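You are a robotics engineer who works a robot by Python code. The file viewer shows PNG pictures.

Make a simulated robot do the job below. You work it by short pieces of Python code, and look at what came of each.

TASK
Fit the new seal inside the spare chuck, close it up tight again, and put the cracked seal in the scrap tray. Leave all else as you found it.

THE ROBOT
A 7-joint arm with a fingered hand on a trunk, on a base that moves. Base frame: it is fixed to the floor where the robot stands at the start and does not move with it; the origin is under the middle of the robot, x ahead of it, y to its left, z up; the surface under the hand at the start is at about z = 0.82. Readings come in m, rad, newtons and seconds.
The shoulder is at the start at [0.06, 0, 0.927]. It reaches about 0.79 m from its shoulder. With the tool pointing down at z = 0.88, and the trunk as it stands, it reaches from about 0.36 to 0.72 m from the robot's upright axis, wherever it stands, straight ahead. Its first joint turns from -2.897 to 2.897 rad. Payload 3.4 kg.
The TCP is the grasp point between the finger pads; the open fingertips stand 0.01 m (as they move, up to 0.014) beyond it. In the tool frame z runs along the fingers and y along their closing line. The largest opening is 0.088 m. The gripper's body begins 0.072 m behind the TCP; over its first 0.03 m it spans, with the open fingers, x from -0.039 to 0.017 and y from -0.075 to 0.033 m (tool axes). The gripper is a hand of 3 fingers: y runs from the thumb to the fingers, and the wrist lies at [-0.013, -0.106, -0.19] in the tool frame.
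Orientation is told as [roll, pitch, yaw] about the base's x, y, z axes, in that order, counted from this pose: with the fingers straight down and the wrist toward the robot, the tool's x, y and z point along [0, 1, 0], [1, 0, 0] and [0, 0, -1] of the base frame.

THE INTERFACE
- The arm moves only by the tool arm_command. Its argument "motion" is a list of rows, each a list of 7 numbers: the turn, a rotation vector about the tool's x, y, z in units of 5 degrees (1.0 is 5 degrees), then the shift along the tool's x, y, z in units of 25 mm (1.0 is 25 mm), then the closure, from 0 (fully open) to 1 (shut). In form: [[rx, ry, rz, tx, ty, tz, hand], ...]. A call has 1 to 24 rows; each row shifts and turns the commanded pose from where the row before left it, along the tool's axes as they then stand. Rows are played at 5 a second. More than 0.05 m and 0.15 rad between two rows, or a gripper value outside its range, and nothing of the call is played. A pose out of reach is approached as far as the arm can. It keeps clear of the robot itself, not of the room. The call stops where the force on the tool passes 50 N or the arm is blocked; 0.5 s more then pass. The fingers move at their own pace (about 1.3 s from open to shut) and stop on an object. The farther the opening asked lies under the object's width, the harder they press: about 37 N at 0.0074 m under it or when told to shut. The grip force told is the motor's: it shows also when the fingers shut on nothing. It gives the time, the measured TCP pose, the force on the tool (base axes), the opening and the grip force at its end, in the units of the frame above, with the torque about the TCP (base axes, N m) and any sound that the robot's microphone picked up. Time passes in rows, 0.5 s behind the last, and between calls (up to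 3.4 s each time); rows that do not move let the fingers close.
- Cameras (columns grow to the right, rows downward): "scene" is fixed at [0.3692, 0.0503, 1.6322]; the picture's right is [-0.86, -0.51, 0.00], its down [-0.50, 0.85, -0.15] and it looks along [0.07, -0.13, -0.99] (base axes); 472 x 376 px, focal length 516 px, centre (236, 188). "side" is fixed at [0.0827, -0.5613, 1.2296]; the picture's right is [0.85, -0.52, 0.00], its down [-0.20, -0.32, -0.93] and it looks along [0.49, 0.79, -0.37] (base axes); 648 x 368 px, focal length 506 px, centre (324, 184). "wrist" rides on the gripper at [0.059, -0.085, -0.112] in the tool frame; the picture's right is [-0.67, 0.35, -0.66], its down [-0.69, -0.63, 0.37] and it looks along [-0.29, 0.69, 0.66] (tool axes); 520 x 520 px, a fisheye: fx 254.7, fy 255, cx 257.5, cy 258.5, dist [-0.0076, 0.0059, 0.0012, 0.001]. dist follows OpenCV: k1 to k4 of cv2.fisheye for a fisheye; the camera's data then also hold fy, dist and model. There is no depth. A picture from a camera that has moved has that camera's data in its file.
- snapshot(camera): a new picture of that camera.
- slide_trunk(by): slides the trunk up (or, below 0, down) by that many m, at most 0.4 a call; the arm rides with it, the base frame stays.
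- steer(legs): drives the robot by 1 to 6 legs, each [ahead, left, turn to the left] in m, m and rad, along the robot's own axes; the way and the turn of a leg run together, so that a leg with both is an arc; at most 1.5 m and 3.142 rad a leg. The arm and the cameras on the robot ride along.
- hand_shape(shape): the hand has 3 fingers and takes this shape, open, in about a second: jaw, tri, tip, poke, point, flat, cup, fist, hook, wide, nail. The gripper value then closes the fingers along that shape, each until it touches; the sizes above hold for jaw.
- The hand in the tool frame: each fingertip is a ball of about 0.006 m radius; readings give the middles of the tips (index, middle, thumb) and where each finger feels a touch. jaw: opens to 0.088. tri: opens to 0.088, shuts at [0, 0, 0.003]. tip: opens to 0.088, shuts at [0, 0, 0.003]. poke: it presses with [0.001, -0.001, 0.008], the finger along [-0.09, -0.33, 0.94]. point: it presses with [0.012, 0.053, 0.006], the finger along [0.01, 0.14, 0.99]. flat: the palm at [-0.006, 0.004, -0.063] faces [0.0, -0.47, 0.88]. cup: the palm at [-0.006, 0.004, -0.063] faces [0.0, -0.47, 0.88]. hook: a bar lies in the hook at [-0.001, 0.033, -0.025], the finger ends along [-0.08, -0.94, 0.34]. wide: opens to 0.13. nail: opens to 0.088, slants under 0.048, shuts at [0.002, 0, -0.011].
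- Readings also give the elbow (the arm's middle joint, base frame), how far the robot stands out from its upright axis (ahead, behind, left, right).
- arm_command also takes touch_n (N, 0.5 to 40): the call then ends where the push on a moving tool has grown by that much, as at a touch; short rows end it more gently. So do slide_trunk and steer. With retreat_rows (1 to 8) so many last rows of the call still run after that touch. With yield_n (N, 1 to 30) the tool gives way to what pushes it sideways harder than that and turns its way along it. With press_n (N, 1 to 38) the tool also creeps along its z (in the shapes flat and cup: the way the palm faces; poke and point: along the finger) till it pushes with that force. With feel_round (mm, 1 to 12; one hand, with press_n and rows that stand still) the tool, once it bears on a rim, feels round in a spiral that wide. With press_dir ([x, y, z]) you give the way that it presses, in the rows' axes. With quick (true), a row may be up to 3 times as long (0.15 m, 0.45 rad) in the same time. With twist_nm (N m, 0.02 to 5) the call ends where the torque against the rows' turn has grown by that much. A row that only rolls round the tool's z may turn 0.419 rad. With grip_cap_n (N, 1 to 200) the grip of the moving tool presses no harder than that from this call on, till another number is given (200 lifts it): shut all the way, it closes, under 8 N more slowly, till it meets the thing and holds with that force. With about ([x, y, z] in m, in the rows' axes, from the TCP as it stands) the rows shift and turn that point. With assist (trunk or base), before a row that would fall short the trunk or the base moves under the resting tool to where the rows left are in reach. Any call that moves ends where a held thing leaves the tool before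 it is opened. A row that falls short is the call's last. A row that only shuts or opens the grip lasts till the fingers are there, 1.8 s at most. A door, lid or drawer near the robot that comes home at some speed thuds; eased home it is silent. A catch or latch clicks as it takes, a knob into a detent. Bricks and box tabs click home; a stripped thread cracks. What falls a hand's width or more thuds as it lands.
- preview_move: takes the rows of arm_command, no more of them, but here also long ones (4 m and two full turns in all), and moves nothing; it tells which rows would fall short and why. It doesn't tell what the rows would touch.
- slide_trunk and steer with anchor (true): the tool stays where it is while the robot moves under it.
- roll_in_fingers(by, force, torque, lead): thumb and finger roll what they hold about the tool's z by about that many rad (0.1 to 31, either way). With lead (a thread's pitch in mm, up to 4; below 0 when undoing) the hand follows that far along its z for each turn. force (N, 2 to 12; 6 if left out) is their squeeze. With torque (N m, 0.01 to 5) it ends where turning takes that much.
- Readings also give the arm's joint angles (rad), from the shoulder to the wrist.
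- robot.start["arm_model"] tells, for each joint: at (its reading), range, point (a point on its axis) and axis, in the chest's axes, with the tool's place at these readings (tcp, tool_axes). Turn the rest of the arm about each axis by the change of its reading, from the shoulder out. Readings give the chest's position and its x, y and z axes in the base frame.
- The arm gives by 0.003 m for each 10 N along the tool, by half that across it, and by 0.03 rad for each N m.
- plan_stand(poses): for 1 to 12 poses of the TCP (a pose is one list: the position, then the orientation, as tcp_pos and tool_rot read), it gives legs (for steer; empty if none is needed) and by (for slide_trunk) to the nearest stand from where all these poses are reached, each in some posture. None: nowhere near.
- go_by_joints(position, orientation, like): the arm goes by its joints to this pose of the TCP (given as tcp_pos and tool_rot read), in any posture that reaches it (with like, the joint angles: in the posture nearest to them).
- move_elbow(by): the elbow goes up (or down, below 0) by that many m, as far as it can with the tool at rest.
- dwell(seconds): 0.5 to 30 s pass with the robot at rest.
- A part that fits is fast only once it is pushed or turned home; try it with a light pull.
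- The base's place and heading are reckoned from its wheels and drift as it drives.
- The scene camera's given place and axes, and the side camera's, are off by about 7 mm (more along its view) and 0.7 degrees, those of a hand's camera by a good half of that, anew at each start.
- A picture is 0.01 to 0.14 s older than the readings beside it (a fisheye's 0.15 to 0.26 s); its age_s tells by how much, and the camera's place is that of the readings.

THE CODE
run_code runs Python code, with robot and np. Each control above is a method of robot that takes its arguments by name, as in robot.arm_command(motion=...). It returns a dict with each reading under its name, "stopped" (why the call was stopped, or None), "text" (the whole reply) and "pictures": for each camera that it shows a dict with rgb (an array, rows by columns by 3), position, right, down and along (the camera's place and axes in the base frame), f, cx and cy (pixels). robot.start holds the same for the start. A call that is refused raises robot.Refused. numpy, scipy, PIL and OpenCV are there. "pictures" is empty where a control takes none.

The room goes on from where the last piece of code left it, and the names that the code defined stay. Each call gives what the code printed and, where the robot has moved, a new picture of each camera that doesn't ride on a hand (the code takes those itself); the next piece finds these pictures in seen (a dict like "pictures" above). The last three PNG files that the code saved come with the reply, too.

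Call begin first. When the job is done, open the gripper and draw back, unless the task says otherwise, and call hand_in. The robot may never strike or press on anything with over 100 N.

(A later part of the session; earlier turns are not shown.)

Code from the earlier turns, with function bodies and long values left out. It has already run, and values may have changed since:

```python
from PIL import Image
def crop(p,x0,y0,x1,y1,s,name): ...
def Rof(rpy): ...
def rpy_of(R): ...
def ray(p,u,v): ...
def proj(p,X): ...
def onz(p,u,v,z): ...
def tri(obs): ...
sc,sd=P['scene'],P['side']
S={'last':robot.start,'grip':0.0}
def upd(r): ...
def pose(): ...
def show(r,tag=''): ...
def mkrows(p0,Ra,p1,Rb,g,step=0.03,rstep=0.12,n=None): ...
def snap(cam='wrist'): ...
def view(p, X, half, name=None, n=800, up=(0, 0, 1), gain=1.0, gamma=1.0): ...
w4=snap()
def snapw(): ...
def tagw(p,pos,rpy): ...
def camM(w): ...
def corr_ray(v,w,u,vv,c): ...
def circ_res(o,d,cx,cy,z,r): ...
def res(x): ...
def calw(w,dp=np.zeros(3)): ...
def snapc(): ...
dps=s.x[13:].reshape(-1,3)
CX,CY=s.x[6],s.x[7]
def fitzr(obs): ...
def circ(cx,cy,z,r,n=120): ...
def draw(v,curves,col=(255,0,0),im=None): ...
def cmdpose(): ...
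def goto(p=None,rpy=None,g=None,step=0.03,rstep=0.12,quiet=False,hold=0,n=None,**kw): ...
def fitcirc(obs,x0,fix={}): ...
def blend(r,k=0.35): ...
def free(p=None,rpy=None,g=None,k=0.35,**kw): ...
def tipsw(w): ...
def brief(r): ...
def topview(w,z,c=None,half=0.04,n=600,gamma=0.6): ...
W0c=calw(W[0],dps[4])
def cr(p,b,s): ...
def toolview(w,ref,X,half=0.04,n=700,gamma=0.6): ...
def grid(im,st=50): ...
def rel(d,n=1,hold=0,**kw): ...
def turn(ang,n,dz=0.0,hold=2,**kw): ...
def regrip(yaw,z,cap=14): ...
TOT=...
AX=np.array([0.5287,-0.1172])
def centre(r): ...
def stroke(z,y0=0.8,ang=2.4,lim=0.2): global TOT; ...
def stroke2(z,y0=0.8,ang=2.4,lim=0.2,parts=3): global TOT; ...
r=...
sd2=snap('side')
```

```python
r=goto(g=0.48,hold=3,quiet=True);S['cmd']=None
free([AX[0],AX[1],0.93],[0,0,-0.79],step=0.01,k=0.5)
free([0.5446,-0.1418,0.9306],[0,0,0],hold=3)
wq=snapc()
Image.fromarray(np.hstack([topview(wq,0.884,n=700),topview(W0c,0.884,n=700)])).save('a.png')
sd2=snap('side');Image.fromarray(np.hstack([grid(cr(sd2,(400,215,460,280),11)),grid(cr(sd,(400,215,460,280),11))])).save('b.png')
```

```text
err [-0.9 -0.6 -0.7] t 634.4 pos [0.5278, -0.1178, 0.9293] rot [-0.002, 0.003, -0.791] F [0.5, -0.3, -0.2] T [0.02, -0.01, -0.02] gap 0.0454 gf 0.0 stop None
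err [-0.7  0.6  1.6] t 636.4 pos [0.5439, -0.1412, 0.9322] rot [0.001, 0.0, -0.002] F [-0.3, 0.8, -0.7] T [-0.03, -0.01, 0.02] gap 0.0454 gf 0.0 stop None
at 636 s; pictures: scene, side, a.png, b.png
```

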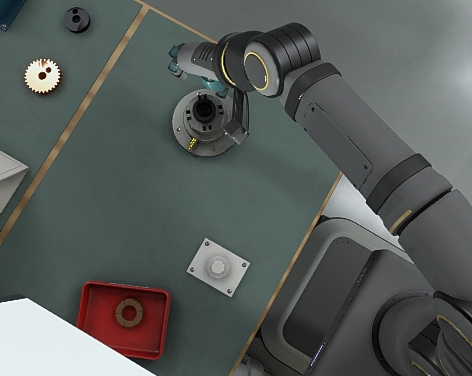

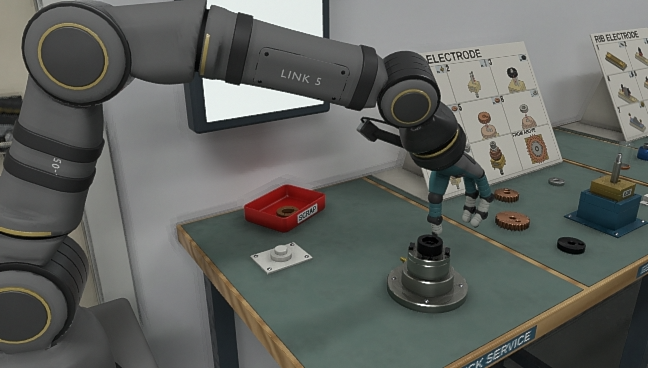

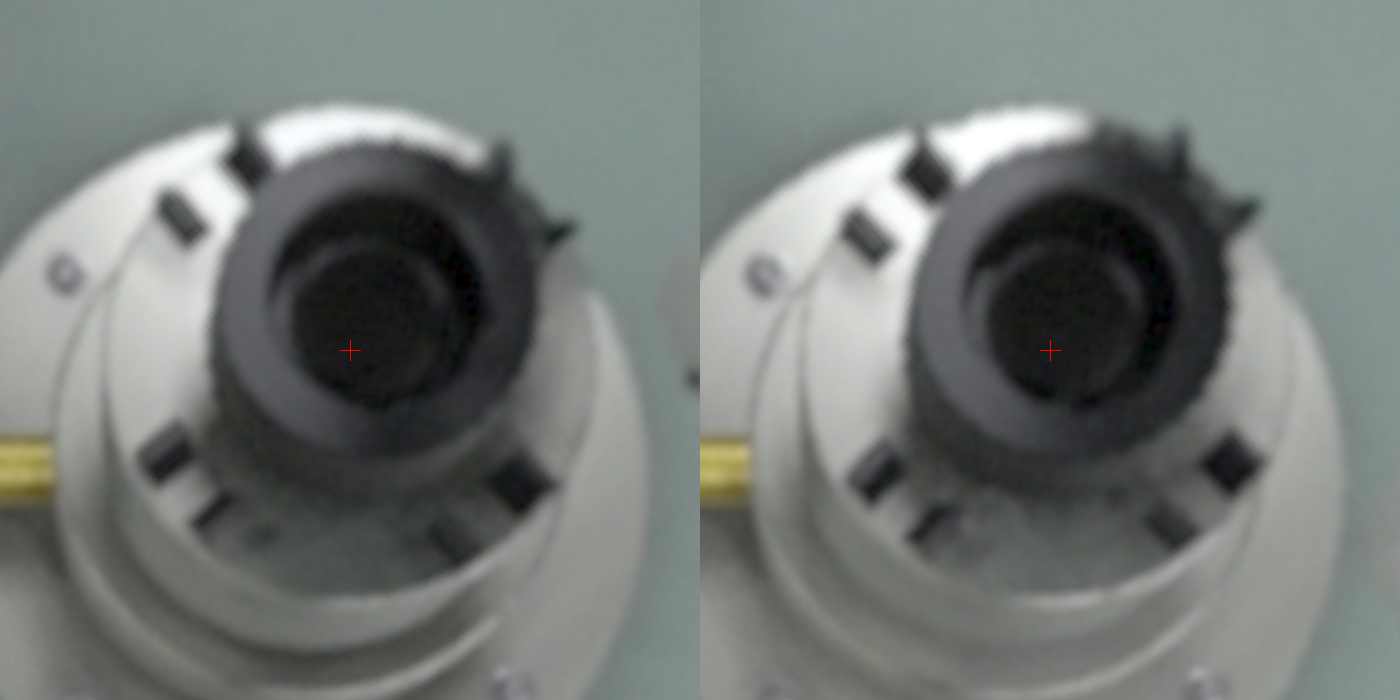

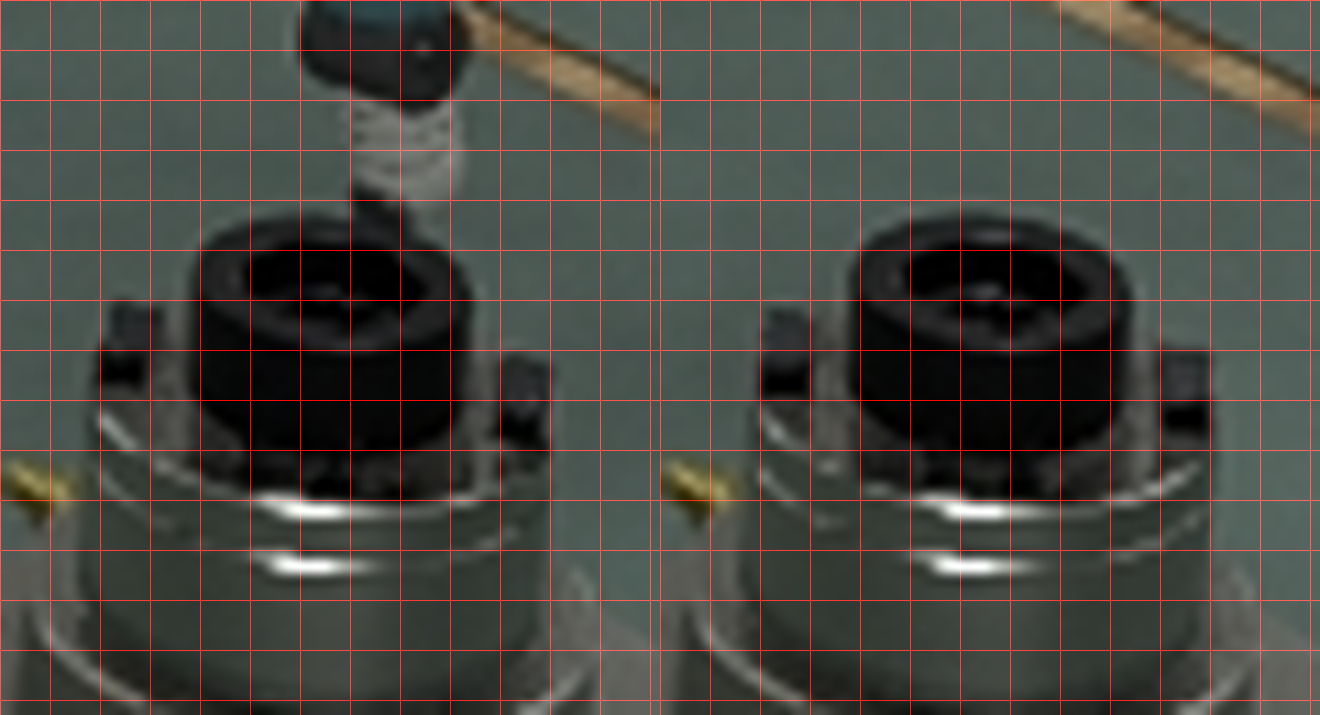

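```python
free([AX[0],AX[1],0.92],[0,0,0.2],g=0.5)
free([AX[0],AX[1],0.905],[0,0,0.2],step=0.006)
r=free([AX[0],AX[1],0.8975],[0,0,0.2],step=0.002,touch_n=3)
r=goto(g=1.0,hold=6,grip_cap_n=32,quiet=True);brief(r)
c=centre(r)
for i in range(9):
    r=turn(0.04,2,hold=3,twist_nm=0.5,about=c);brief(r)
    if r['stopped'] or r['ft_torque'][2]>0.45:break
print(r['text'])
```

```text
err [0.1 0.1 0.3] t 637.4 pos [0.5288, -0.1171, 0.9203] rot [-0.005, -0.001, 0.197] F [0.6, -0.7, -0.2] T [0.02, 0.04, -0.01] gap 0.0444 gf 0.0 stop None
err [ 0.7  0.  -0.5] t 638.5 pos [0.5294, -0.1172, 0.9045] rot [0.007, 0.002, 0.198] F [-0.7, 0.9, 0.6] T [0.02, 0.0, -0.01] gap 0.0444 gf 0.0 stop None
err [0.5 0.8 0.1] t 639.9 pos [0.5292, -0.1164, 0.8976] rot [0.007, 0.002, 0.198] F [-1.1, -0.2, 1.2] T [0.03, 0.01, 0.0] gap 0.0444 gf 0.0 stop None
642.3 [0.5271, -0.1176, 0.8959] [0.005, 0.002, 0.201] F [-1.45, -0.48, 1.03] T [-0.01, -0.04, 0.06] gap 0.0235 gf 32.0 touch [[0.0034, 0.0176, 0.0027], [-0.0086, 0.0167, 0.0033], [0.0013, -0.0171, 0.0017]] None []
643.4 [0.5272, -0.1172, 0.8959] [0.001, 0.0, 0.164] F [-2.95, 0.6, 0.33] T [-0.01, -0.02, 0.13] gap 0.0234 gf 32.5 touch [[0.0042, 0.0167, 0.0032], [-0.0089, 0.0172, 0.0036], [-0.0004, -0.0167, 0.0018]] None []
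644.5 [0.5278, -0.1159, 0.8971] [0.004, -0.003, 0.123] F [-1.97, 1.71, 0.53] T [0.02, -0.01, 0.15] gap 0.0231 gf 31.6 touch [[0.0048, 0.0173, 0.0032], [-0.0084, 0.0157, 0.0027], [-0.0025, -0.0168, 0.0025]] None []
645.6 [0.5279, -0.1156, 0.8972] [0.0, 0.006, 0.087] F [-0.95, 1.96, 0.56] T [-0.01, -0.02, 0.22] gap 0.023 gf 31.8 touch [[0.0054, 0.0172, 0.0029], [-0.0089, 0.016, 0.0029], [-0.0017, -0.0174, 0.0023]] None []
646.7 [0.528, -0.1154, 0.8973] [-0.001, 0.002, 0.045] F [-1.67, 3.51, 0.31] T [0.03, -0.04, 0.29] gap 0.0226 gf 32.1 touch [[0.0048, 0.0171, 0.0028], [-0.0086, 0.0153, 0.0031], [-0.0014, -0.0167, 0.0014]] None []
647.8 [0.5281, -0.1155, 0.8973] [-0.002, -0.001, 0.014] F [-1.17, 2.45, 0.16] T [-0.02, -0.03, 0.38] gap 0.0224 gf 32.0 touch [[0.0046, 0.0172, 0.0031], [-0.0093, 0.0154, 0.0029], [-0.002, -0.0169, 0.0017]] None []
649.1 [0.5282, -0.1154, 0.8973] [-0.003, -0.005, -0.029] F [-0.67, 1.98, 0.28] T [0.08, -0.02, 0.44] gap 0.022 gf 32.1 touch [[0.0052, 0.016, 0.0035], [-0.0091, 0.0159, 0.0027], [-0.0019, -0.0166, 0.002]] None []
650.2 [0.5283, -0.1159, 0.8973] [-0.003, -0.004, -0.069] F [-1.61, 1.92, 0.15] T [0.0, 0.02, 0.49] gap 0.0227 gf 32.3 touch [[0.0055, 0.016, 0.0033], [-0.0075, 0.0156, 0.0029], [0.0003, -0.0173, 0.0022]] None []
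time: 650.2
tcp_pos: [0.5283, -0.1159, 0.8973]
tool_rot: [-0.003, -0.004, -0.069]
ft_force: [-0.8, 2.1, -0.1]
mean force: [-1.61, 1.92, 0.15]
ft_torque: [0.0, 0.02, 0.49]
finger_gap: 0.0227
gripper_force: 32.3
shape: jaw
fingertips: [[0.0055, 0.0189, 0.0036], [-0.0098, 0.0188, 0.003], [0.0007, -0.0201, 0.0025]]
touch: [[0.0055, 0.016, 0.0033], [-0.0075, 0.0156, 0.0029], [0.0003, -0.0173, 0.0022]]
joint angles: [0.25, 0.188, -0.082, 1.784, 0.321, 0.559, -0.48]
elbow: [0.1394, -0.0237, 1.177]
joints allow a turn about the tool's z of: [2.269, -1.745]
trunk travel left (down, up): [-0.4, 0.19]
robot x, y, heading: [0.0, -0.0037, -0.003]
stands out: [0.578, 0.245, 0.239, 0.237]
chest position: [-0.0004, -0.0008, 0.9273]
chest axes: [[1.0, 0.0, 0.0005], [0.0, 1.0, -0.0005], [-0.0005, 0.0005, 1.0]]
at 650 s; pictures: scene, side
```

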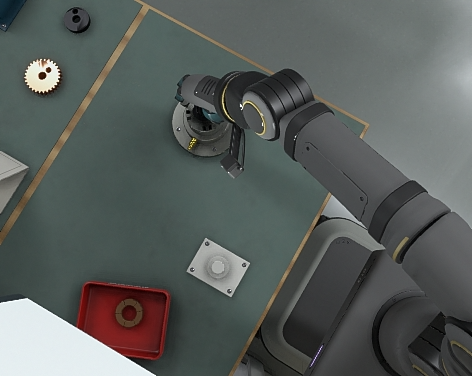

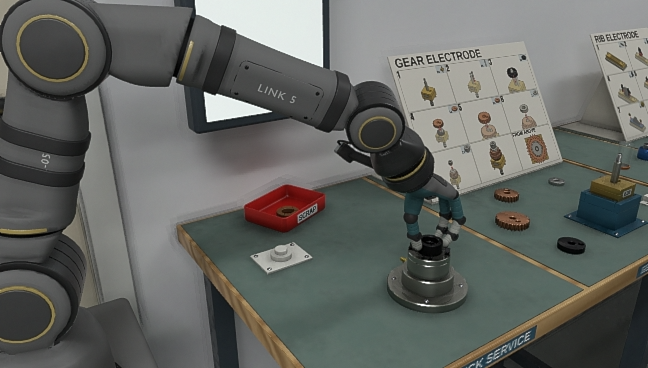

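```python
wA=snapc()
r=goto(g=0.5,hold=4,quiet=True);brief(r);S['cmd']=None
r=free([AX[0],AX[1],0.8995],[0,0,0.2],quiet=True,k=0.5)
r=free([AX[0],AX[1],0.8975],[0,0,0.2],step=0.002,touch_n=3)
r=goto(g=1.0,hold=6,grip_cap_n=32,quiet=True);brief(r)
c=centre(r)
for i in range(9):
    r=turn(0.04,2,hold=3,twist_nm=0.5,about=c);brief(r)
    if r['stopped'] or r['ft_torque'][2]>0.5:break
r=upd(robot.dwell(seconds=2));brief(r);print(r['text'])
```

```text
652.2 [0.5293, -0.1168, 0.8965] [-0.002, -0.002, -0.082] F [-0.33, 0.21, 0.04] T [0.01, 0.01, -0.02] gap 0.0445 gf 0.0 touch None None []
err [-0.1  0.9  1.1] t 654.3 pos [0.5286, -0.1163, 0.8986] rot [0.002, 0.002, 0.2] F [0.2, 0.0, 0.1] T [0.02, 0.05, 0.0] gap 0.0445 gf 0.1 stop None
656.7 [0.5284, -0.1162, 0.8985] [0.002, 0.002, 0.202] F [-0.77, 0.6, -0.04] T [-0.01, -0.01, 0.07] gap 0.0221 gf 31.6 touch [[0.0039, 0.0171, 0.0026], [-0.0073, 0.0164, 0.0027], [0.0005, -0.0171, 0.0034]] None []
657.8 [0.5283, -0.1158, 0.8986] [0.004, 0.0, 0.164] F [-0.5, 0.5, -0.08] T [0.0, 0.01, 0.11] gap 0.0219 gf 31.9 touch [[0.0027, 0.0169, 0.0032], [-0.0079, 0.0164, 0.0041], [-0.0016, -0.0169, 0.0031]] None []
658.9 [0.5285, -0.1151, 0.8973] [0.001, 0.001, 0.13] F [-1.72, 2.88, 0.07] T [0.03, -0.01, 0.24] gap 0.0217 gf 31.8 touch [[0.0043, 0.0164, 0.0025], [-0.0087, 0.0166, 0.0028], [-0.0012, -0.0172, 0.0023]] None []
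660.0 [0.5287, -0.1147, 0.8973] [-0.001, -0.001, 0.088] F [-1.33, 2.5, 0.51] T [0.0, -0.01, 0.26] gap 0.0215 gf 32.0 touch [[0.0028, 0.0166, 0.0029], [-0.0084, 0.0157, 0.003], [-0.0021, -0.0173, 0.0025]] None []
661.1 [0.5288, -0.1156, 0.8973] [-0.001, 0.001, 0.046] F [-1.5, 0.72, -0.1] T [-0.01, 0.05, 0.22] gap 0.0215 gf 32.1 touch [[0.004, 0.0175, 0.0036], [-0.0087, 0.0153, 0.0035], [0.0009, -0.0176, 0.003]] None []
662.2 [0.5288, -0.1162, 0.8969] [-0.001, 0.001, 0.008] F [-1.29, 0.92, 0.04] T [0.07, 0.0, 0.17] gap 0.0214 gf 32.3 touch [[0.0033, 0.0175, 0.0033], [-0.0094, 0.0151, 0.0026], [0.0006, -0.0168, 0.0036]] None []
663.3 [0.5281, -0.1159, 0.8976] [0.001, 0.0, -0.029] F [0.46, -0.56, 0.98] T [0.0, -0.02, 0.23] gap 0.0214 gf 31.8 touch [[0.0032, 0.0175, 0.0028], [-0.0088, 0.0159, 0.0028], [0.0001, -0.0169, 0.0029]] None []
664.4 [0.5282, -0.1157, 0.8977] [-0.001, -0.003, -0.072] F [-0.97, 1.51, 0.72] T [-0.01, -0.02, 0.32] gap 0.0213 gf 31.4 touch [[0.0047, 0.0177, 0.0029], [-0.0087, 0.0157, 0.0033], [-0.0006, -0.0167, 0.0021]] None []
665.6 [0.5284, -0.1158, 0.8977] [0.007, 0.004, -0.114] F [-0.64, 0.59, 0.61] T [-0.01, -0.02, 0.32] gap 0.0213 gf 32.4 touch [[0.0041, 0.0169, 0.0032], [-0.0085, 0.0147, 0.0035], [-0.001, -0.0178, 0.0018]] None []
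666.7 [0.5286, -0.1155, 0.8977] [0.002, 0.004, -0.15] F [-0.07, 1.91, 0.02] T [0.0, -0.03, 0.36] gap 0.0212 gf 32.0 touch [[0.0037, 0.0168, 0.0035], [-0.0096, 0.0153, 0.0029], [-0.0021, -0.0171, 0.0014]] None []
668.7 [0.5285, -0.1156, 0.8975] [0.004, 0.004, -0.148] F [1.53, 2.46, -0.11] T [0.05, -0.05, 0.37] gap 0.0216 gf 32.1 touch [[0.0041, 0.0172, 0.0028], [-0.0099, 0.0155, 0.0037], [0.0009, -0.017, 0.0018]] None []
time: 668.7
tcp_pos: [0.5285, -0.1156, 0.8975]
tool_rot: [0.004, 0.004, -0.148]
ft_force: [1.9, 1.9, 0.2]
mean force: [1.53, 2.46, -0.11]
ft_torque: [0.05, -0.05, 0.37]
finger_gap: 0.0216
gripper_force: 32.1
shape: jaw
fingertips: [[0.0044, 0.0187, 0.0031], [-0.0106, 0.0179, 0.0025], [0.0012, -0.02, 0.0023]]
touch: [[0.0041, 0.0172, 0.0028], [-0.0099, 0.0155, 0.0037], [0.0009, -0.017, 0.0018]]
joint angles: [0.201, 0.182, -0.115, 1.789, 0.227, 0.546, -0.312]
elbow: [0.1381, -0.021, 1.1767]
trunk travel left (down, up): [-0.4, 0.19]
robot x, y, heading: [0.0, -0.0037, -0.003]
stands out: [0.578, 0.245, 0.239, 0.237]
chest position: [-0.0001, -0.0007, 0.9273]
chest axes: [[1.0, 0.0, 0.0001], [0.0, 1.0, -0.0006], [-0.0001, 0.0006, 1.0]]
at 669 s; pictures: scene, side
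```

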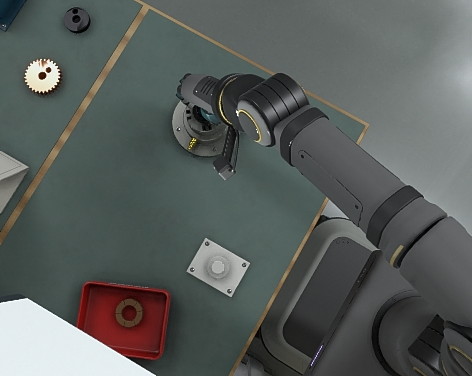

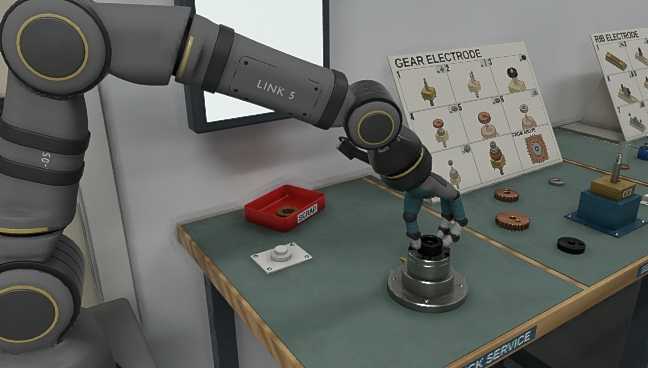

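```python
base_keys=set(r.keys())|{'joints allow a turn about the tool\'s z of','mean force','touch'}
def brief(r):
    print(r['time'],r['tcp_pos'],r['tool_rot'],'F',r.get('mean force',r['ft_force']),'T',r['ft_torque'],'gap',r['finger_gap'],'gf',r['gripper_force'],'touch',r.get('touch'),r['stopped'],{k:r[k] for k in r if k not in base_keys})
r=goto(g=0.5,hold=4,quiet=True);brief(r);S['cmd']=None
r=free([AX[0],AX[1],0.901],[0,0,0.15],quiet=True,k=0.5)
r=free([AX[0],AX[1],0.8955],[0,0,0.15],step=0.001,touch_n=3)
r=goto(g=1.0,hold=6,grip_cap_n=37,quiet=True);brief(r)
c=centre(r)
def mt(n=4):
    T=[]
    for i in range(n):
        r=upd(robot.dwell(seconds=0.5));T.append(r['ft_torque'][2])
    return round(float(np.mean(T)),3)
print('T0',mt())
for i in range(4):
    r=turn(0.04,2,hold=2,twist_nm=0.5,about=c);brief(r);t=mt();print('  T',t)
    if r['stopped'] or t>0.4:break
for j in range(i+1):
    r=turn(-0.04,2,hold=2,about=c);brief(r);t=mt();print('  T',t)
    if t<0.08:break
```

```text
670.7 [0.5282, -0.116, 0.8976] [0.001, 0.004, -0.162] F [0.5, 0.77, 0.01] T [0.01, -0.02, 0.01] gap 0.0446 gf 0.1 touch None None {}
err [0.2 0.4 0.4] t 673.9 pos [0.5289, -0.1168, 0.8959] rot [0.002, -0.001, 0.15] F [0.3, -0.5, 0.3] T [0.04, -0.03, 0.01] gap 0.0446 gf 0.1 stop None
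676.5 [0.5276, -0.1196, 0.8957] [0.0, -0.001, 0.144] F [0.57, -1.83, 1.01] T [-0.04, -0.02, -0.17] gap 0.0226 gf 36.7 touch [[0.0039, 0.0193, 0.005], [-0.007, 0.0151, 0.0031], [0.0014, -0.0173, 0.0025]] None {}
T0 -0.19
679.4 [0.5268, -0.1173, 0.8948] [0.0, -0.003, 0.108] F [1.0, 0.05, 1.34] T [-0.03, 0.01, -0.16] gap 0.0222 gf 36.9 touch [[0.0044, 0.0191, 0.0051], [-0.0094, 0.016, 0.0046], [-0.0008, -0.0175, 0.0035]] None {}
  T -0.118
682.3 [0.527, -0.1168, 0.8948] [-0.002, -0.003, 0.07] F [-0.35, 1.23, 0.54] T [0.01, 0.03, -0.05] gap 0.0219 gf 37.1 touch [[0.0043, 0.0178, 0.005], [-0.0087, 0.0158, 0.0045], [-0.0022, -0.0165, 0.0028]] None {}
  T -0.035
685.2 [0.5275, -0.1164, 0.8957] [0.002, -0.004, 0.034] F [0.36, 3.87, 0.02] T [0.04, 0.02, 0.06] gap 0.0223 gf 37.4 touch [[0.0042, 0.0178, 0.005], [-0.0116, 0.0169, 0.0061], [-0.0032, -0.0167, 0.0013]] None {}
  T 0.155
688.3 [0.5277, -0.1165, 0.8957] [0.006, -0.003, 0.005] F [-0.03, 4.47, -0.03] T [0.0, 0.02, 0.33] gap 0.0219 gf 37.0 touch [[0.004, 0.018, 0.005], [-0.0106, 0.0166, 0.0077], [-0.0028, -0.0172, 0.0019]] None {}
  T 0.402
691.3 [0.5275, -0.1169, 0.8956] [0.005, -0.002, 0.04] F [0.45, 2.84, -0.09] T [0.11, 0.07, 0.35] gap 0.0223 gf 37.1 touch [[0.0042, 0.0187, 0.0056], [-0.0111, 0.0171, 0.0065], [-0.0013, -0.0169, 0.0021]] None {}
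  T 0.352
694.2 [0.5275, -0.1173, 0.8956] [0.002, 0.0, 0.079] F [-0.06, 0.54, 1.07] T [0.17, -0.02, 0.35] gap 0.0222 gf 36.9 touch [[0.0044, 0.0193, 0.0052], [-0.0109, 0.0172, 0.0067], [0.0002, -0.0167, 0.0023]] None {}
  T 0.288
697.1 [0.5296, -0.118, 0.8958] [-0.001, -0.002, 0.119] F [0.18, -0.31, -0.24] T [0.18, 0.05, 0.19] gap 0.0217 gf 37.1 touch [[0.0046, 0.0193, 0.0058], [-0.0109, 0.0154, 0.0061], [0.0009, -0.0166, 0.0021]] None {}
  T 0.023
at 699 s; pictures: scene, side
```

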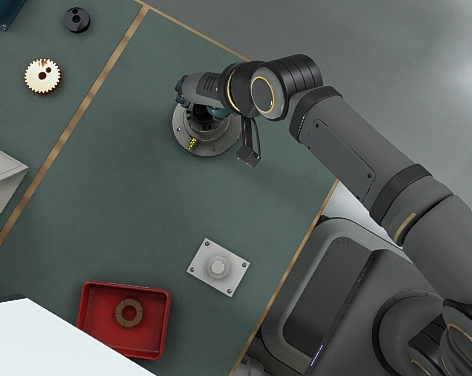

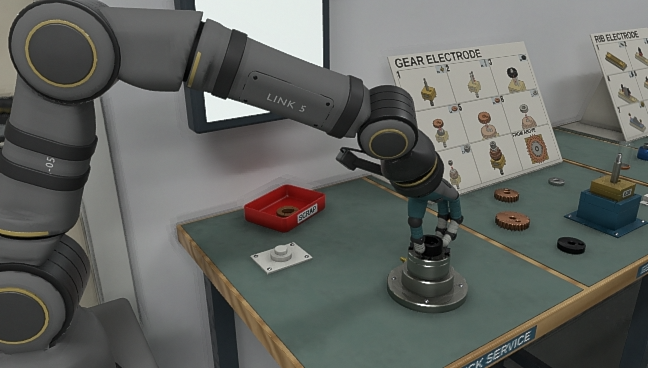

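```python
r=goto(g=0.42,hold=4,quiet=True);brief(r);S['cmd']=None
free([AX[0],AX[1],0.93],[0,0,0.12],step=0.006,k=0.5)
r=upd(robot.hand_shape(shape='tip'));S['grip']=0
free([0.5446,-0.1418,0.9306],[0,0,0],hold=3,g=0.4)
wq=snapc()
Image.fromarray(np.hstack([topview(wq,0.884,n=700),topview(W0c,0.884,n=700)])).save('a.png')
sd2=snap('side');Image.fromarray(np.hstack([grid(cr(sd2,(400,215,460,280),11)),grid(cr(sd,(400,215,460,280),11))])).save('b.png')
```

```text
701.7 [0.5286, -0.1193, 0.8955] [-0.004, -0.005, 0.109] F [0.52, 0.03, 0.48] T [0.02, 0.0, 0.0] gap 0.052 gf 0.0 touch None None {}
err [-0.8  1.1  0.2] t 703.4 pos [0.5279, -0.1161, 0.9302] rot [-0.001, 0.006, 0.117] F [0.3, 0.2, -0.9] T [0.02, 0.03, -0.04] gap 0.052 gf 0.0 stop None
err [ 0.5  0.7 -0.5] t 705.8 pos [0.5451, -0.1411, 0.9301] rot [0.002, 0.002, 0.003] F [0.6, -0.7, -0.3] T [0.0, -0.02, -0.03] gap 0.0518 gf 0.1 stop None
at 706 s; pictures: scene, side, a.png, b.png
```

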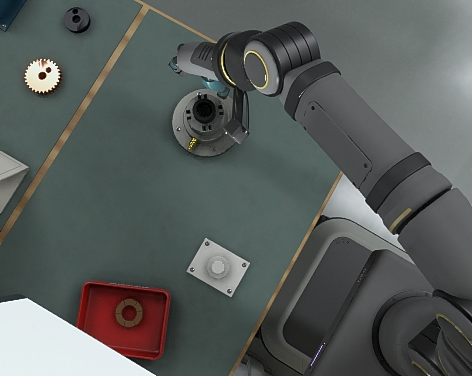

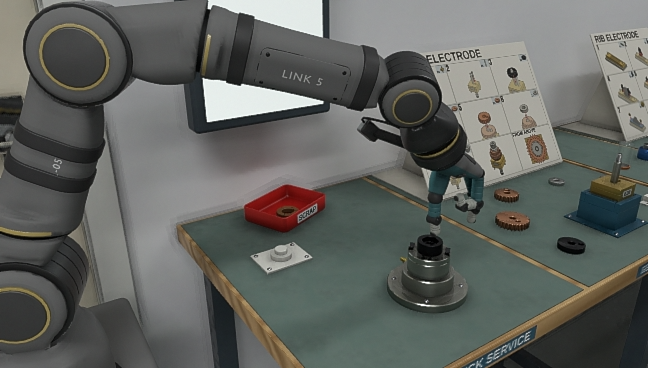

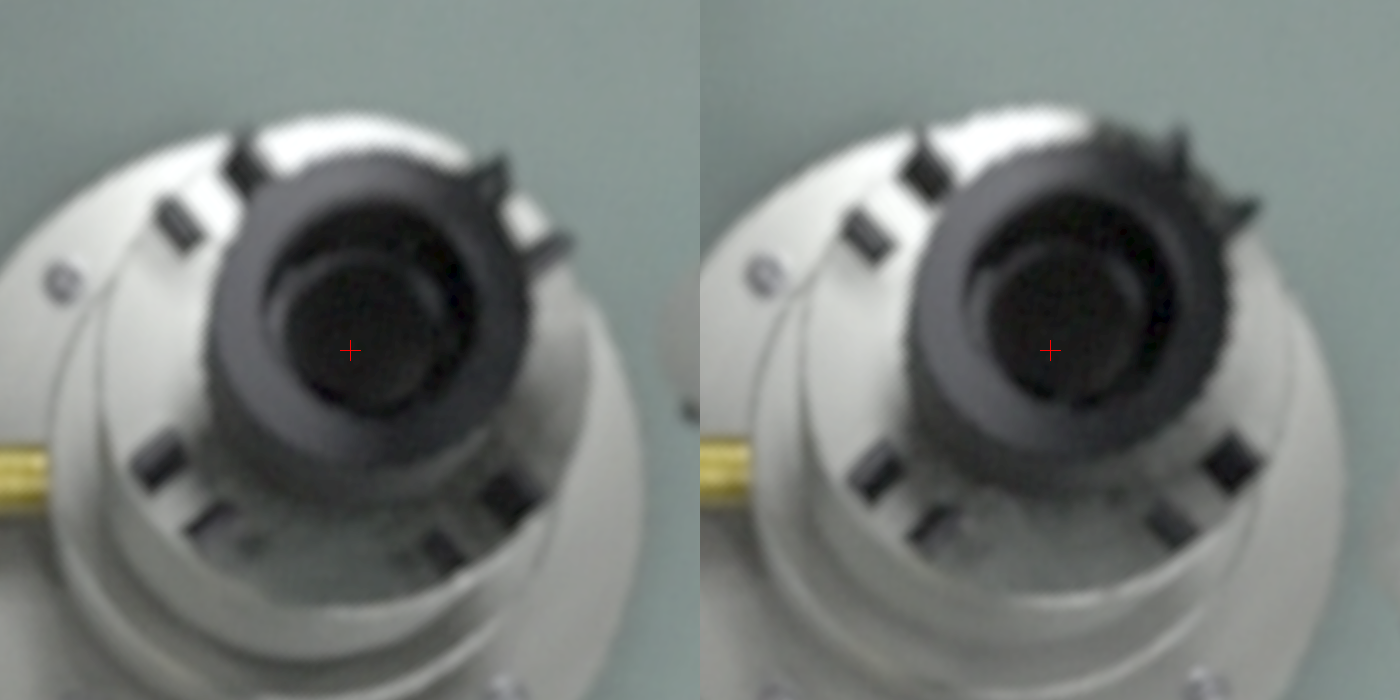

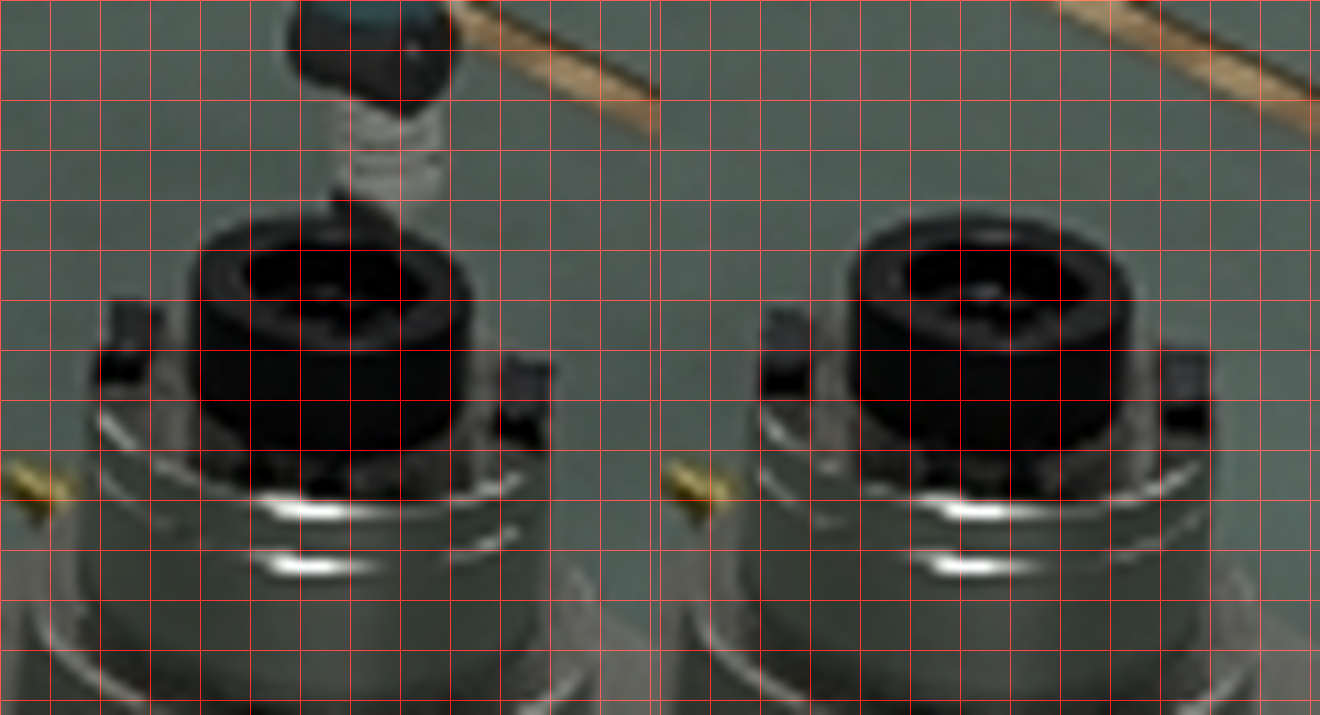

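```python
free([AX[0],AX[1],0.92],[0,0,0.1],g=0.48)
free([AX[0],AX[1],0.905],[0,0,0.1],step=0.006)
r=free([AX[0],AX[1],0.8972],[0,0,0.1],step=0.002,touch_n=3)
r=goto(g=1.0,hold=6,grip_cap_n=37,quiet=True);brief(r)
print('T0',mt(3))
for i in range(9):
    r=turn(0.04,2,hold=2,twist_nm=0.5);brief(r);t=mt(2);print('  T',t)
    if r['stopped'] or t>0.45:break
```

```text
err [ 0.2 -0.5  1. ] t 706.7 pos [0.5289, -0.1177, 0.921] rot [0.001, 0.0, 0.102] F [1.3, -0.7, 0.4] T [-0.01, 0.01, -0.04] gap 0.0443 gf 0.0 stop None
err [-0.8  0.8 -0.8] t 707.7 pos [0.5279, -0.1164, 0.9042] rot [0.003, 0.001, 0.102] F [0.2, -0.6, -0.9] T [-0.02, 0.02, -0.02] gap 0.0448 gf 0.0 stop None
err [ 0.7 -0.1  0.1] t 709.1 pos [0.5294, -0.1173, 0.8973] rot [0.003, 0.001, 0.102] F [-0.6, 0.3, -0.5] T [-0.01, -0.01, 0.01] gap 0.0448 gf 0.0 stop None
711.5 [0.529, -0.1174, 0.8971] [0.003, 0.001, 0.1] F [-1.37, 0.08, 0.12] T [0.0, -0.01, -0.04] gap 0.0246 gf 36.7 touch [[0.0001, 0.0164, 0.003], None, [-0.0003, -0.0177, 0.002]] None {}
T0 -0.047
713.9 [0.529, -0.1169, 0.897] [0.002, 0.003, 0.066] F [-4.46, 0.15, 0.37] T [0.0, 0.01, 0.0] gap 0.0242 gf 36.7 touch [[0.0002, 0.0171, 0.0035], None, [-0.0012, -0.0182, 0.0017]] None {}
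  T -0.025
715.8 [0.5282, -0.1163, 0.8972] [0.002, 0.003, 0.025] F [-1.71, 1.67, -0.54] T [0.02, 0.01, 0.04] gap 0.0243 gf 37.2 touch [[0.0008, 0.0169, 0.0035], None, [-0.0015, -0.0164, 0.0028]] None {}
  T 0.01
717.7 [0.5282, -0.1166, 0.8972] [0.002, 0.002, -0.018] F [-2.97, 1.53, 0.32] T [-0.01, -0.02, 0.16] gap 0.0241 gf 37.2 touch [[0.0015, 0.0164, 0.0026], None, [-0.0024, -0.0166, 0.0018]] None {}
  T 0.125
719.6 [0.5283, -0.1164, 0.8972] [0.001, 0.004, -0.049] F [-4.05, 1.01, 0.32] T [0.02, -0.01, 0.25] gap 0.0238 gf 36.7 touch [[0.0008, 0.0161, 0.0031], None, [-0.0013, -0.0165, 0.0021]] None {}
  T 0.325
721.5 [0.5282, -0.1163, 0.8971] [0.002, 0.002, -0.086] F [-2.91, 1.04, 0.77] T [0.03, 0.02, 0.39] gap 0.0236 gf 37.2 touch [[0.0015, 0.0174, 0.0028], None, [-0.0018, -0.017, 0.002]] None {}
  T 0.395
723.4 [0.5287, -0.1173, 0.8973] [0.0, 0.002, -0.124] F [-1.96, -0.52, -0.28] T [0.0, -0.04, 0.44] gap 0.0235 gf 37.1 touch [[0.0001, 0.0157, 0.0023], None, [0.0012, -0.0164, 0.0019]] None {}
  T 0.385
725.3 [0.5288, -0.1172, 0.8973] [0.001, 0.003, -0.169] F [-3.75, -0.22, 0.03] T [0.04, 0.0, 0.43] gap 0.0235 gf 37.0 touch [[0.0001, 0.0173, 0.0031], None, [0.0006, -0.0183, 0.0023]] None {}
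  T 0.405
727.4 [0.5284, -0.1144, 0.8965] [0.003, 0.0, -0.206] F [-2.16, 1.46, 0.07] T [0.04, 0.02, 0.4] gap 0.0234 gf 37.4 touch [[0.0008, 0.0167, 0.0028], None, [-0.0007, -0.0166, 0.0022]] None {}
  T 0.44
729.3 [0.5285, -0.1143, 0.8965] [0.002, 0.002, -0.246] F [-2.76, 2.4, -0.19] T [0.04, -0.01, 0.45] gap 0.0232 gf 37.1 touch [[0.0008, 0.0173, 0.0035], None, [-0.0003, -0.0175, 0.0022]] None {}
  T 0.455
at 730 s; pictures: scene, side
```

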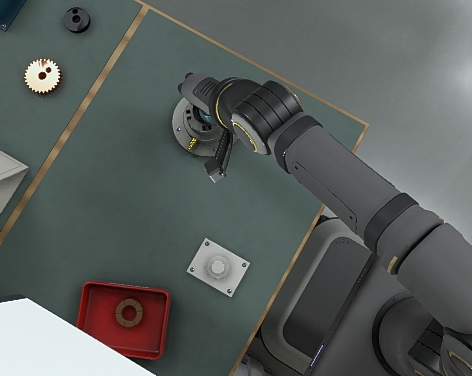

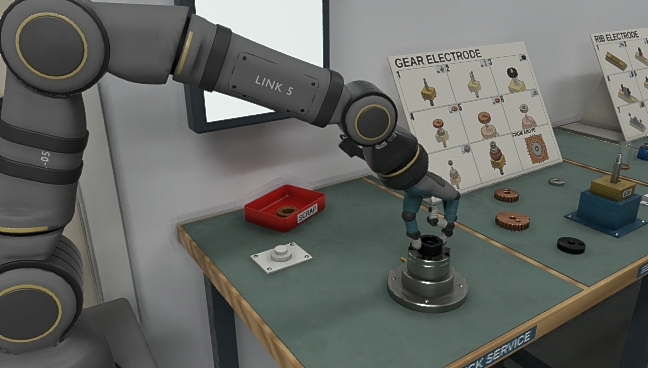

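```python
r=goto(g=0.45,hold=4,quiet=True,grip_cap_n=200);brief(r);S['cmd']=None
free([AX[0],AX[1],0.935],[0,0,-0.25],step=0.006,k=0.5)
r=upd(robot.hand_shape(shape='jaw'));S['grip']=0
free([0.55,-0.20,0.95],[0,-0.3,0],g=0)
free([0.55,-0.1985,0.8857],[0,-0.6,0],hold=3)
wf=snapc()
A=view(wf,[CX,CY,0.872],0.045,gamma=0.6,n=700)['rgb'];B=view(calw(w4,dps[3]),[CX,CY,0.872],0.045,gamma=0.6,n=700)['rgb']
Image.fromarray(np.hstack([grid(A),grid(B)])).save('a.png')
free([0.55,-0.20,0.96],[0,-0.3,0])
r=free([0.439,-0.133,1.033],[0,0,0],g=0,hold=3);print(r['text'])
scf=snap('scene');sdf=snap('side')
Image.fromarray(np.hstack([cr(scf,(0,0,300,376),2),cr(sc,(0,0,300,376),2)])).save('b.png')
Image.fromarray(np.vstack([cr(sdf,(230,150,648,330),3),cr(sd,(230,150,648,330),3)])).save('c.png')
```

```text
732.3 [0.5282, -0.1167, 0.8977] [0.0, 0.0, -0.258] F [-0.58, 0.47, 0.04] T [0.03, 0.03, 0.0] gap 0.0489 gf 0.1 touch None None {}
err [ 1.7  0.6 -0.1] t 734.5 pos [0.5304, -0.1166, 0.9349] rot [0.002, -0.001, -0.251] F [-0.3, -0.1, 0.5] T [0.04, -0.02, 0.02] gap 0.0489 gf 0.1 stop None
err [-1.  -1.4 -0.6] t 737.0 pos [0.549, -0.2014, 0.9494] rot [-0.001, -0.298, 0.003] F [-0.7, 1.5, -0.7] T [0.01, -0.02, 0.01] gap 0.0813 gf 0.1 stop None
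err [ 0.2 -1.4  0. ] t 738.3 pos [0.5502, -0.1999, 0.8857] rot [0.001, -0.598, 0.002] F [-0.2, -0.1, -0.3] T [-0.01, -0.02, -0.01] gap 0.0813 gf 0.0 stop None
err [-0.3  0.6  2. ] t 740.7 pos [0.5497, -0.1994, 0.962] rot [-0.001, -0.305, -0.005] F [-0.4, 0.0, -0.3] T [0.01, 0.03, 0.0] gap 0.0813 gf 0.1 stop None
err [ 0.2  0.7 -1.1] t 742.5 pos [0.4392, -0.1323, 1.0319] rot [-0.002, -0.002, -0.005] F [0.0, -0.9, 0.1] T [-0.01, 0.02, 0.04] gap 0.0813 gf 0.2 stop None
time: 742.5
tcp_pos: [0.4392, -0.1323, 1.0319]
tool_rot: [-0.002, -0.002, -0.005]
ft_force: [0.0, -0.9, 0.1]
mean force: [-0.72, 0.25, 0.13]
ft_torque: [-0.01, 0.02, 0.04]
finger_gap: 0.0813
gripper_force: 0.2
shape: jaw
fingertips: [[0.0055, 0.0481, 0.003], [-0.0106, 0.0497, 0.0038], [0.0003, -0.0499, 0.0013]]
joint angles: [0.487, -0.134, 0.0, 1.71, 0.337, 1.002, -0.583]
elbow: [0.0572, -0.0027, 1.1903]
joints allow a turn about the tool's z of: [2.094, -1.571]
trunk travel left (down, up): [-0.4, 0.19]
robot x, y, heading: [0.0, -0.0037, -0.003]
stands out: [0.503, 0.245, 0.239, 0.237]
chest position: [-0.0009, -0.0001, 0.9262]
chest axes: [[1.0, 0.0, 0.0005], [0.0, 1.0, -0.0004], [-0.0005, 0.0004, 1.0]]
at 743 s; pictures: scene, side, a.png, b.png, c.png
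```

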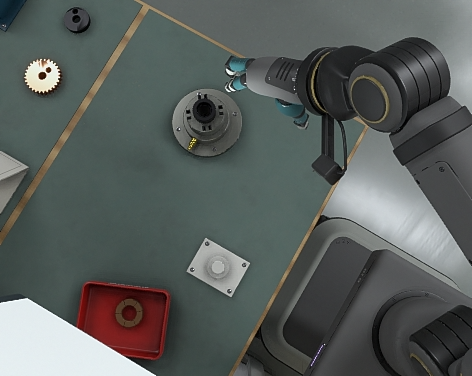

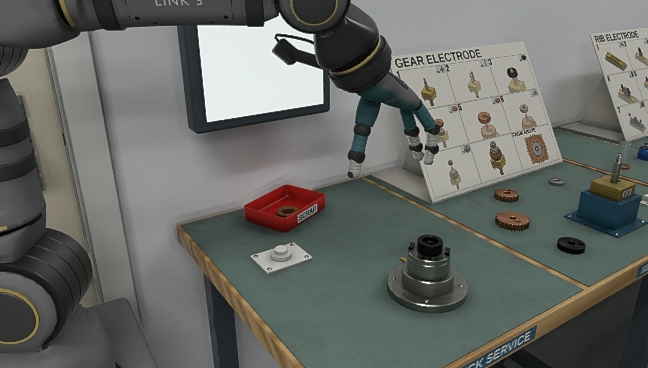

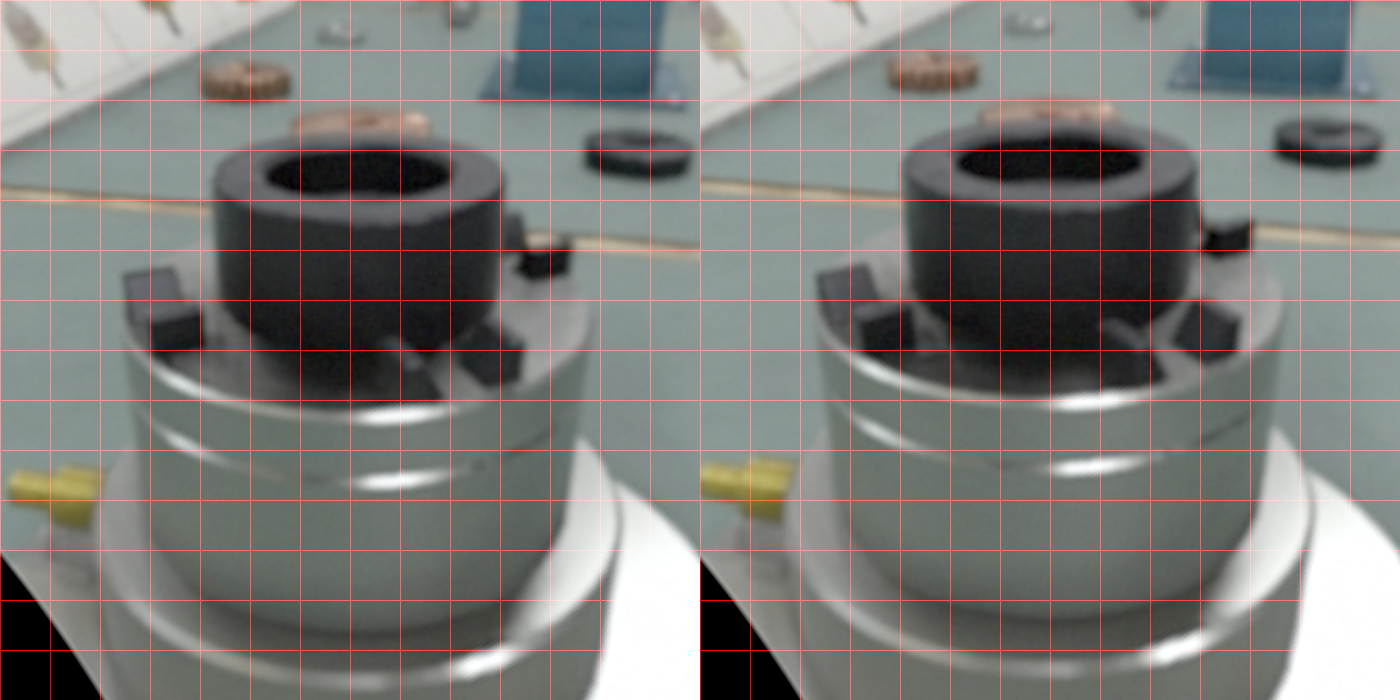

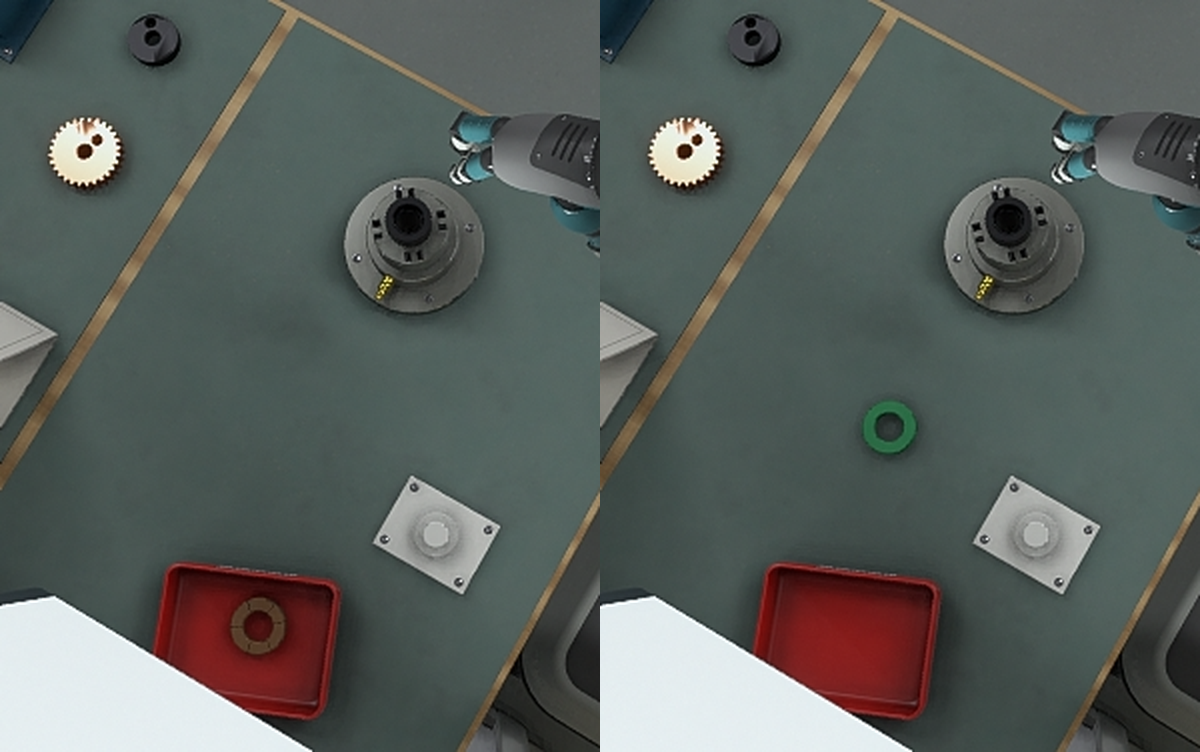

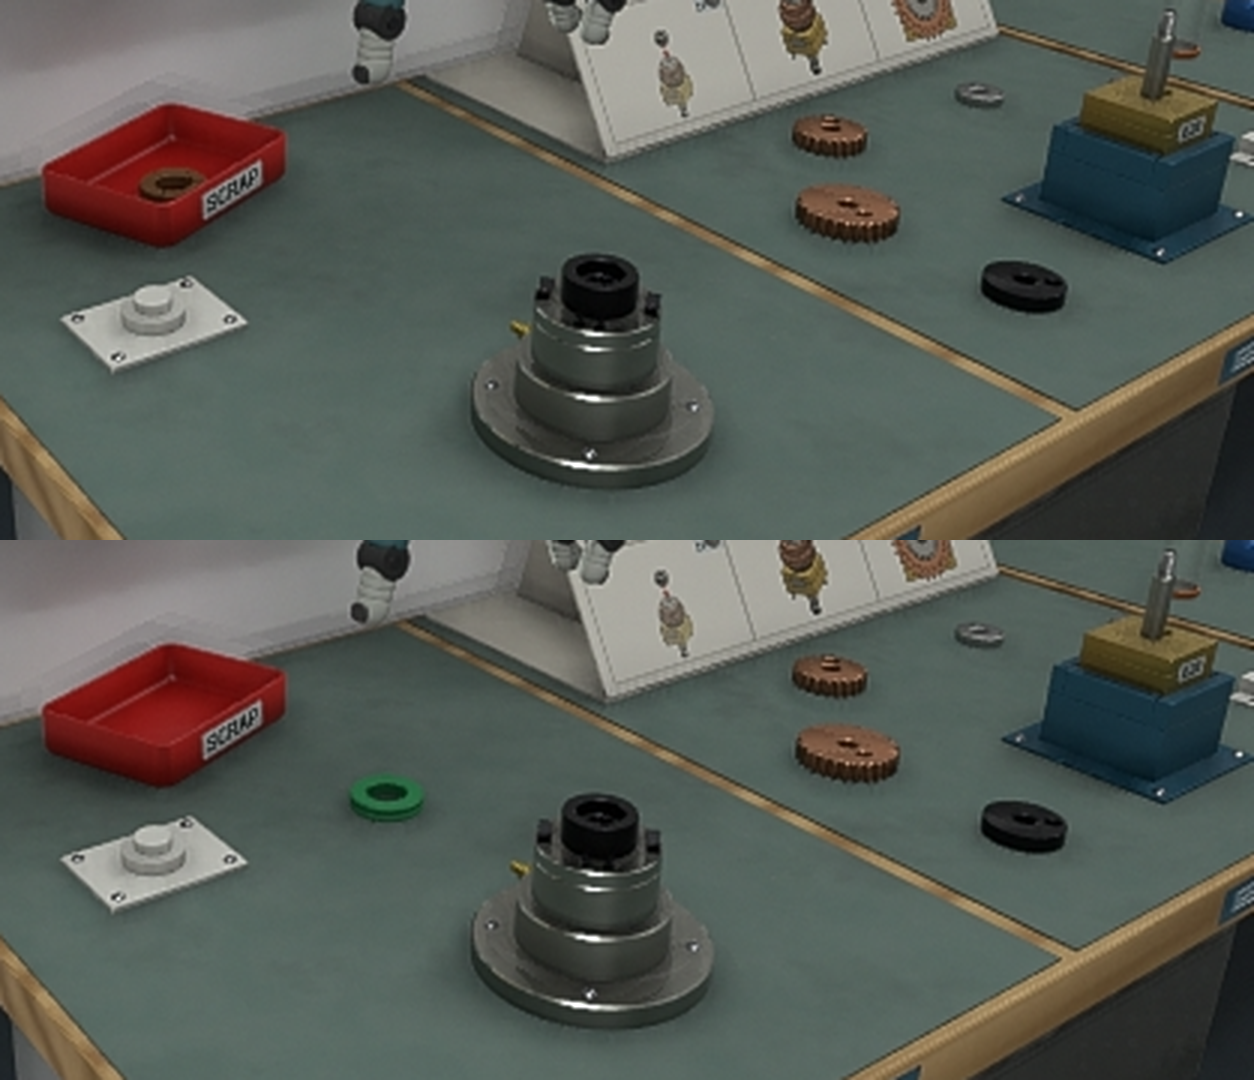

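Request:
hand_in()

```text
Handed in.
```

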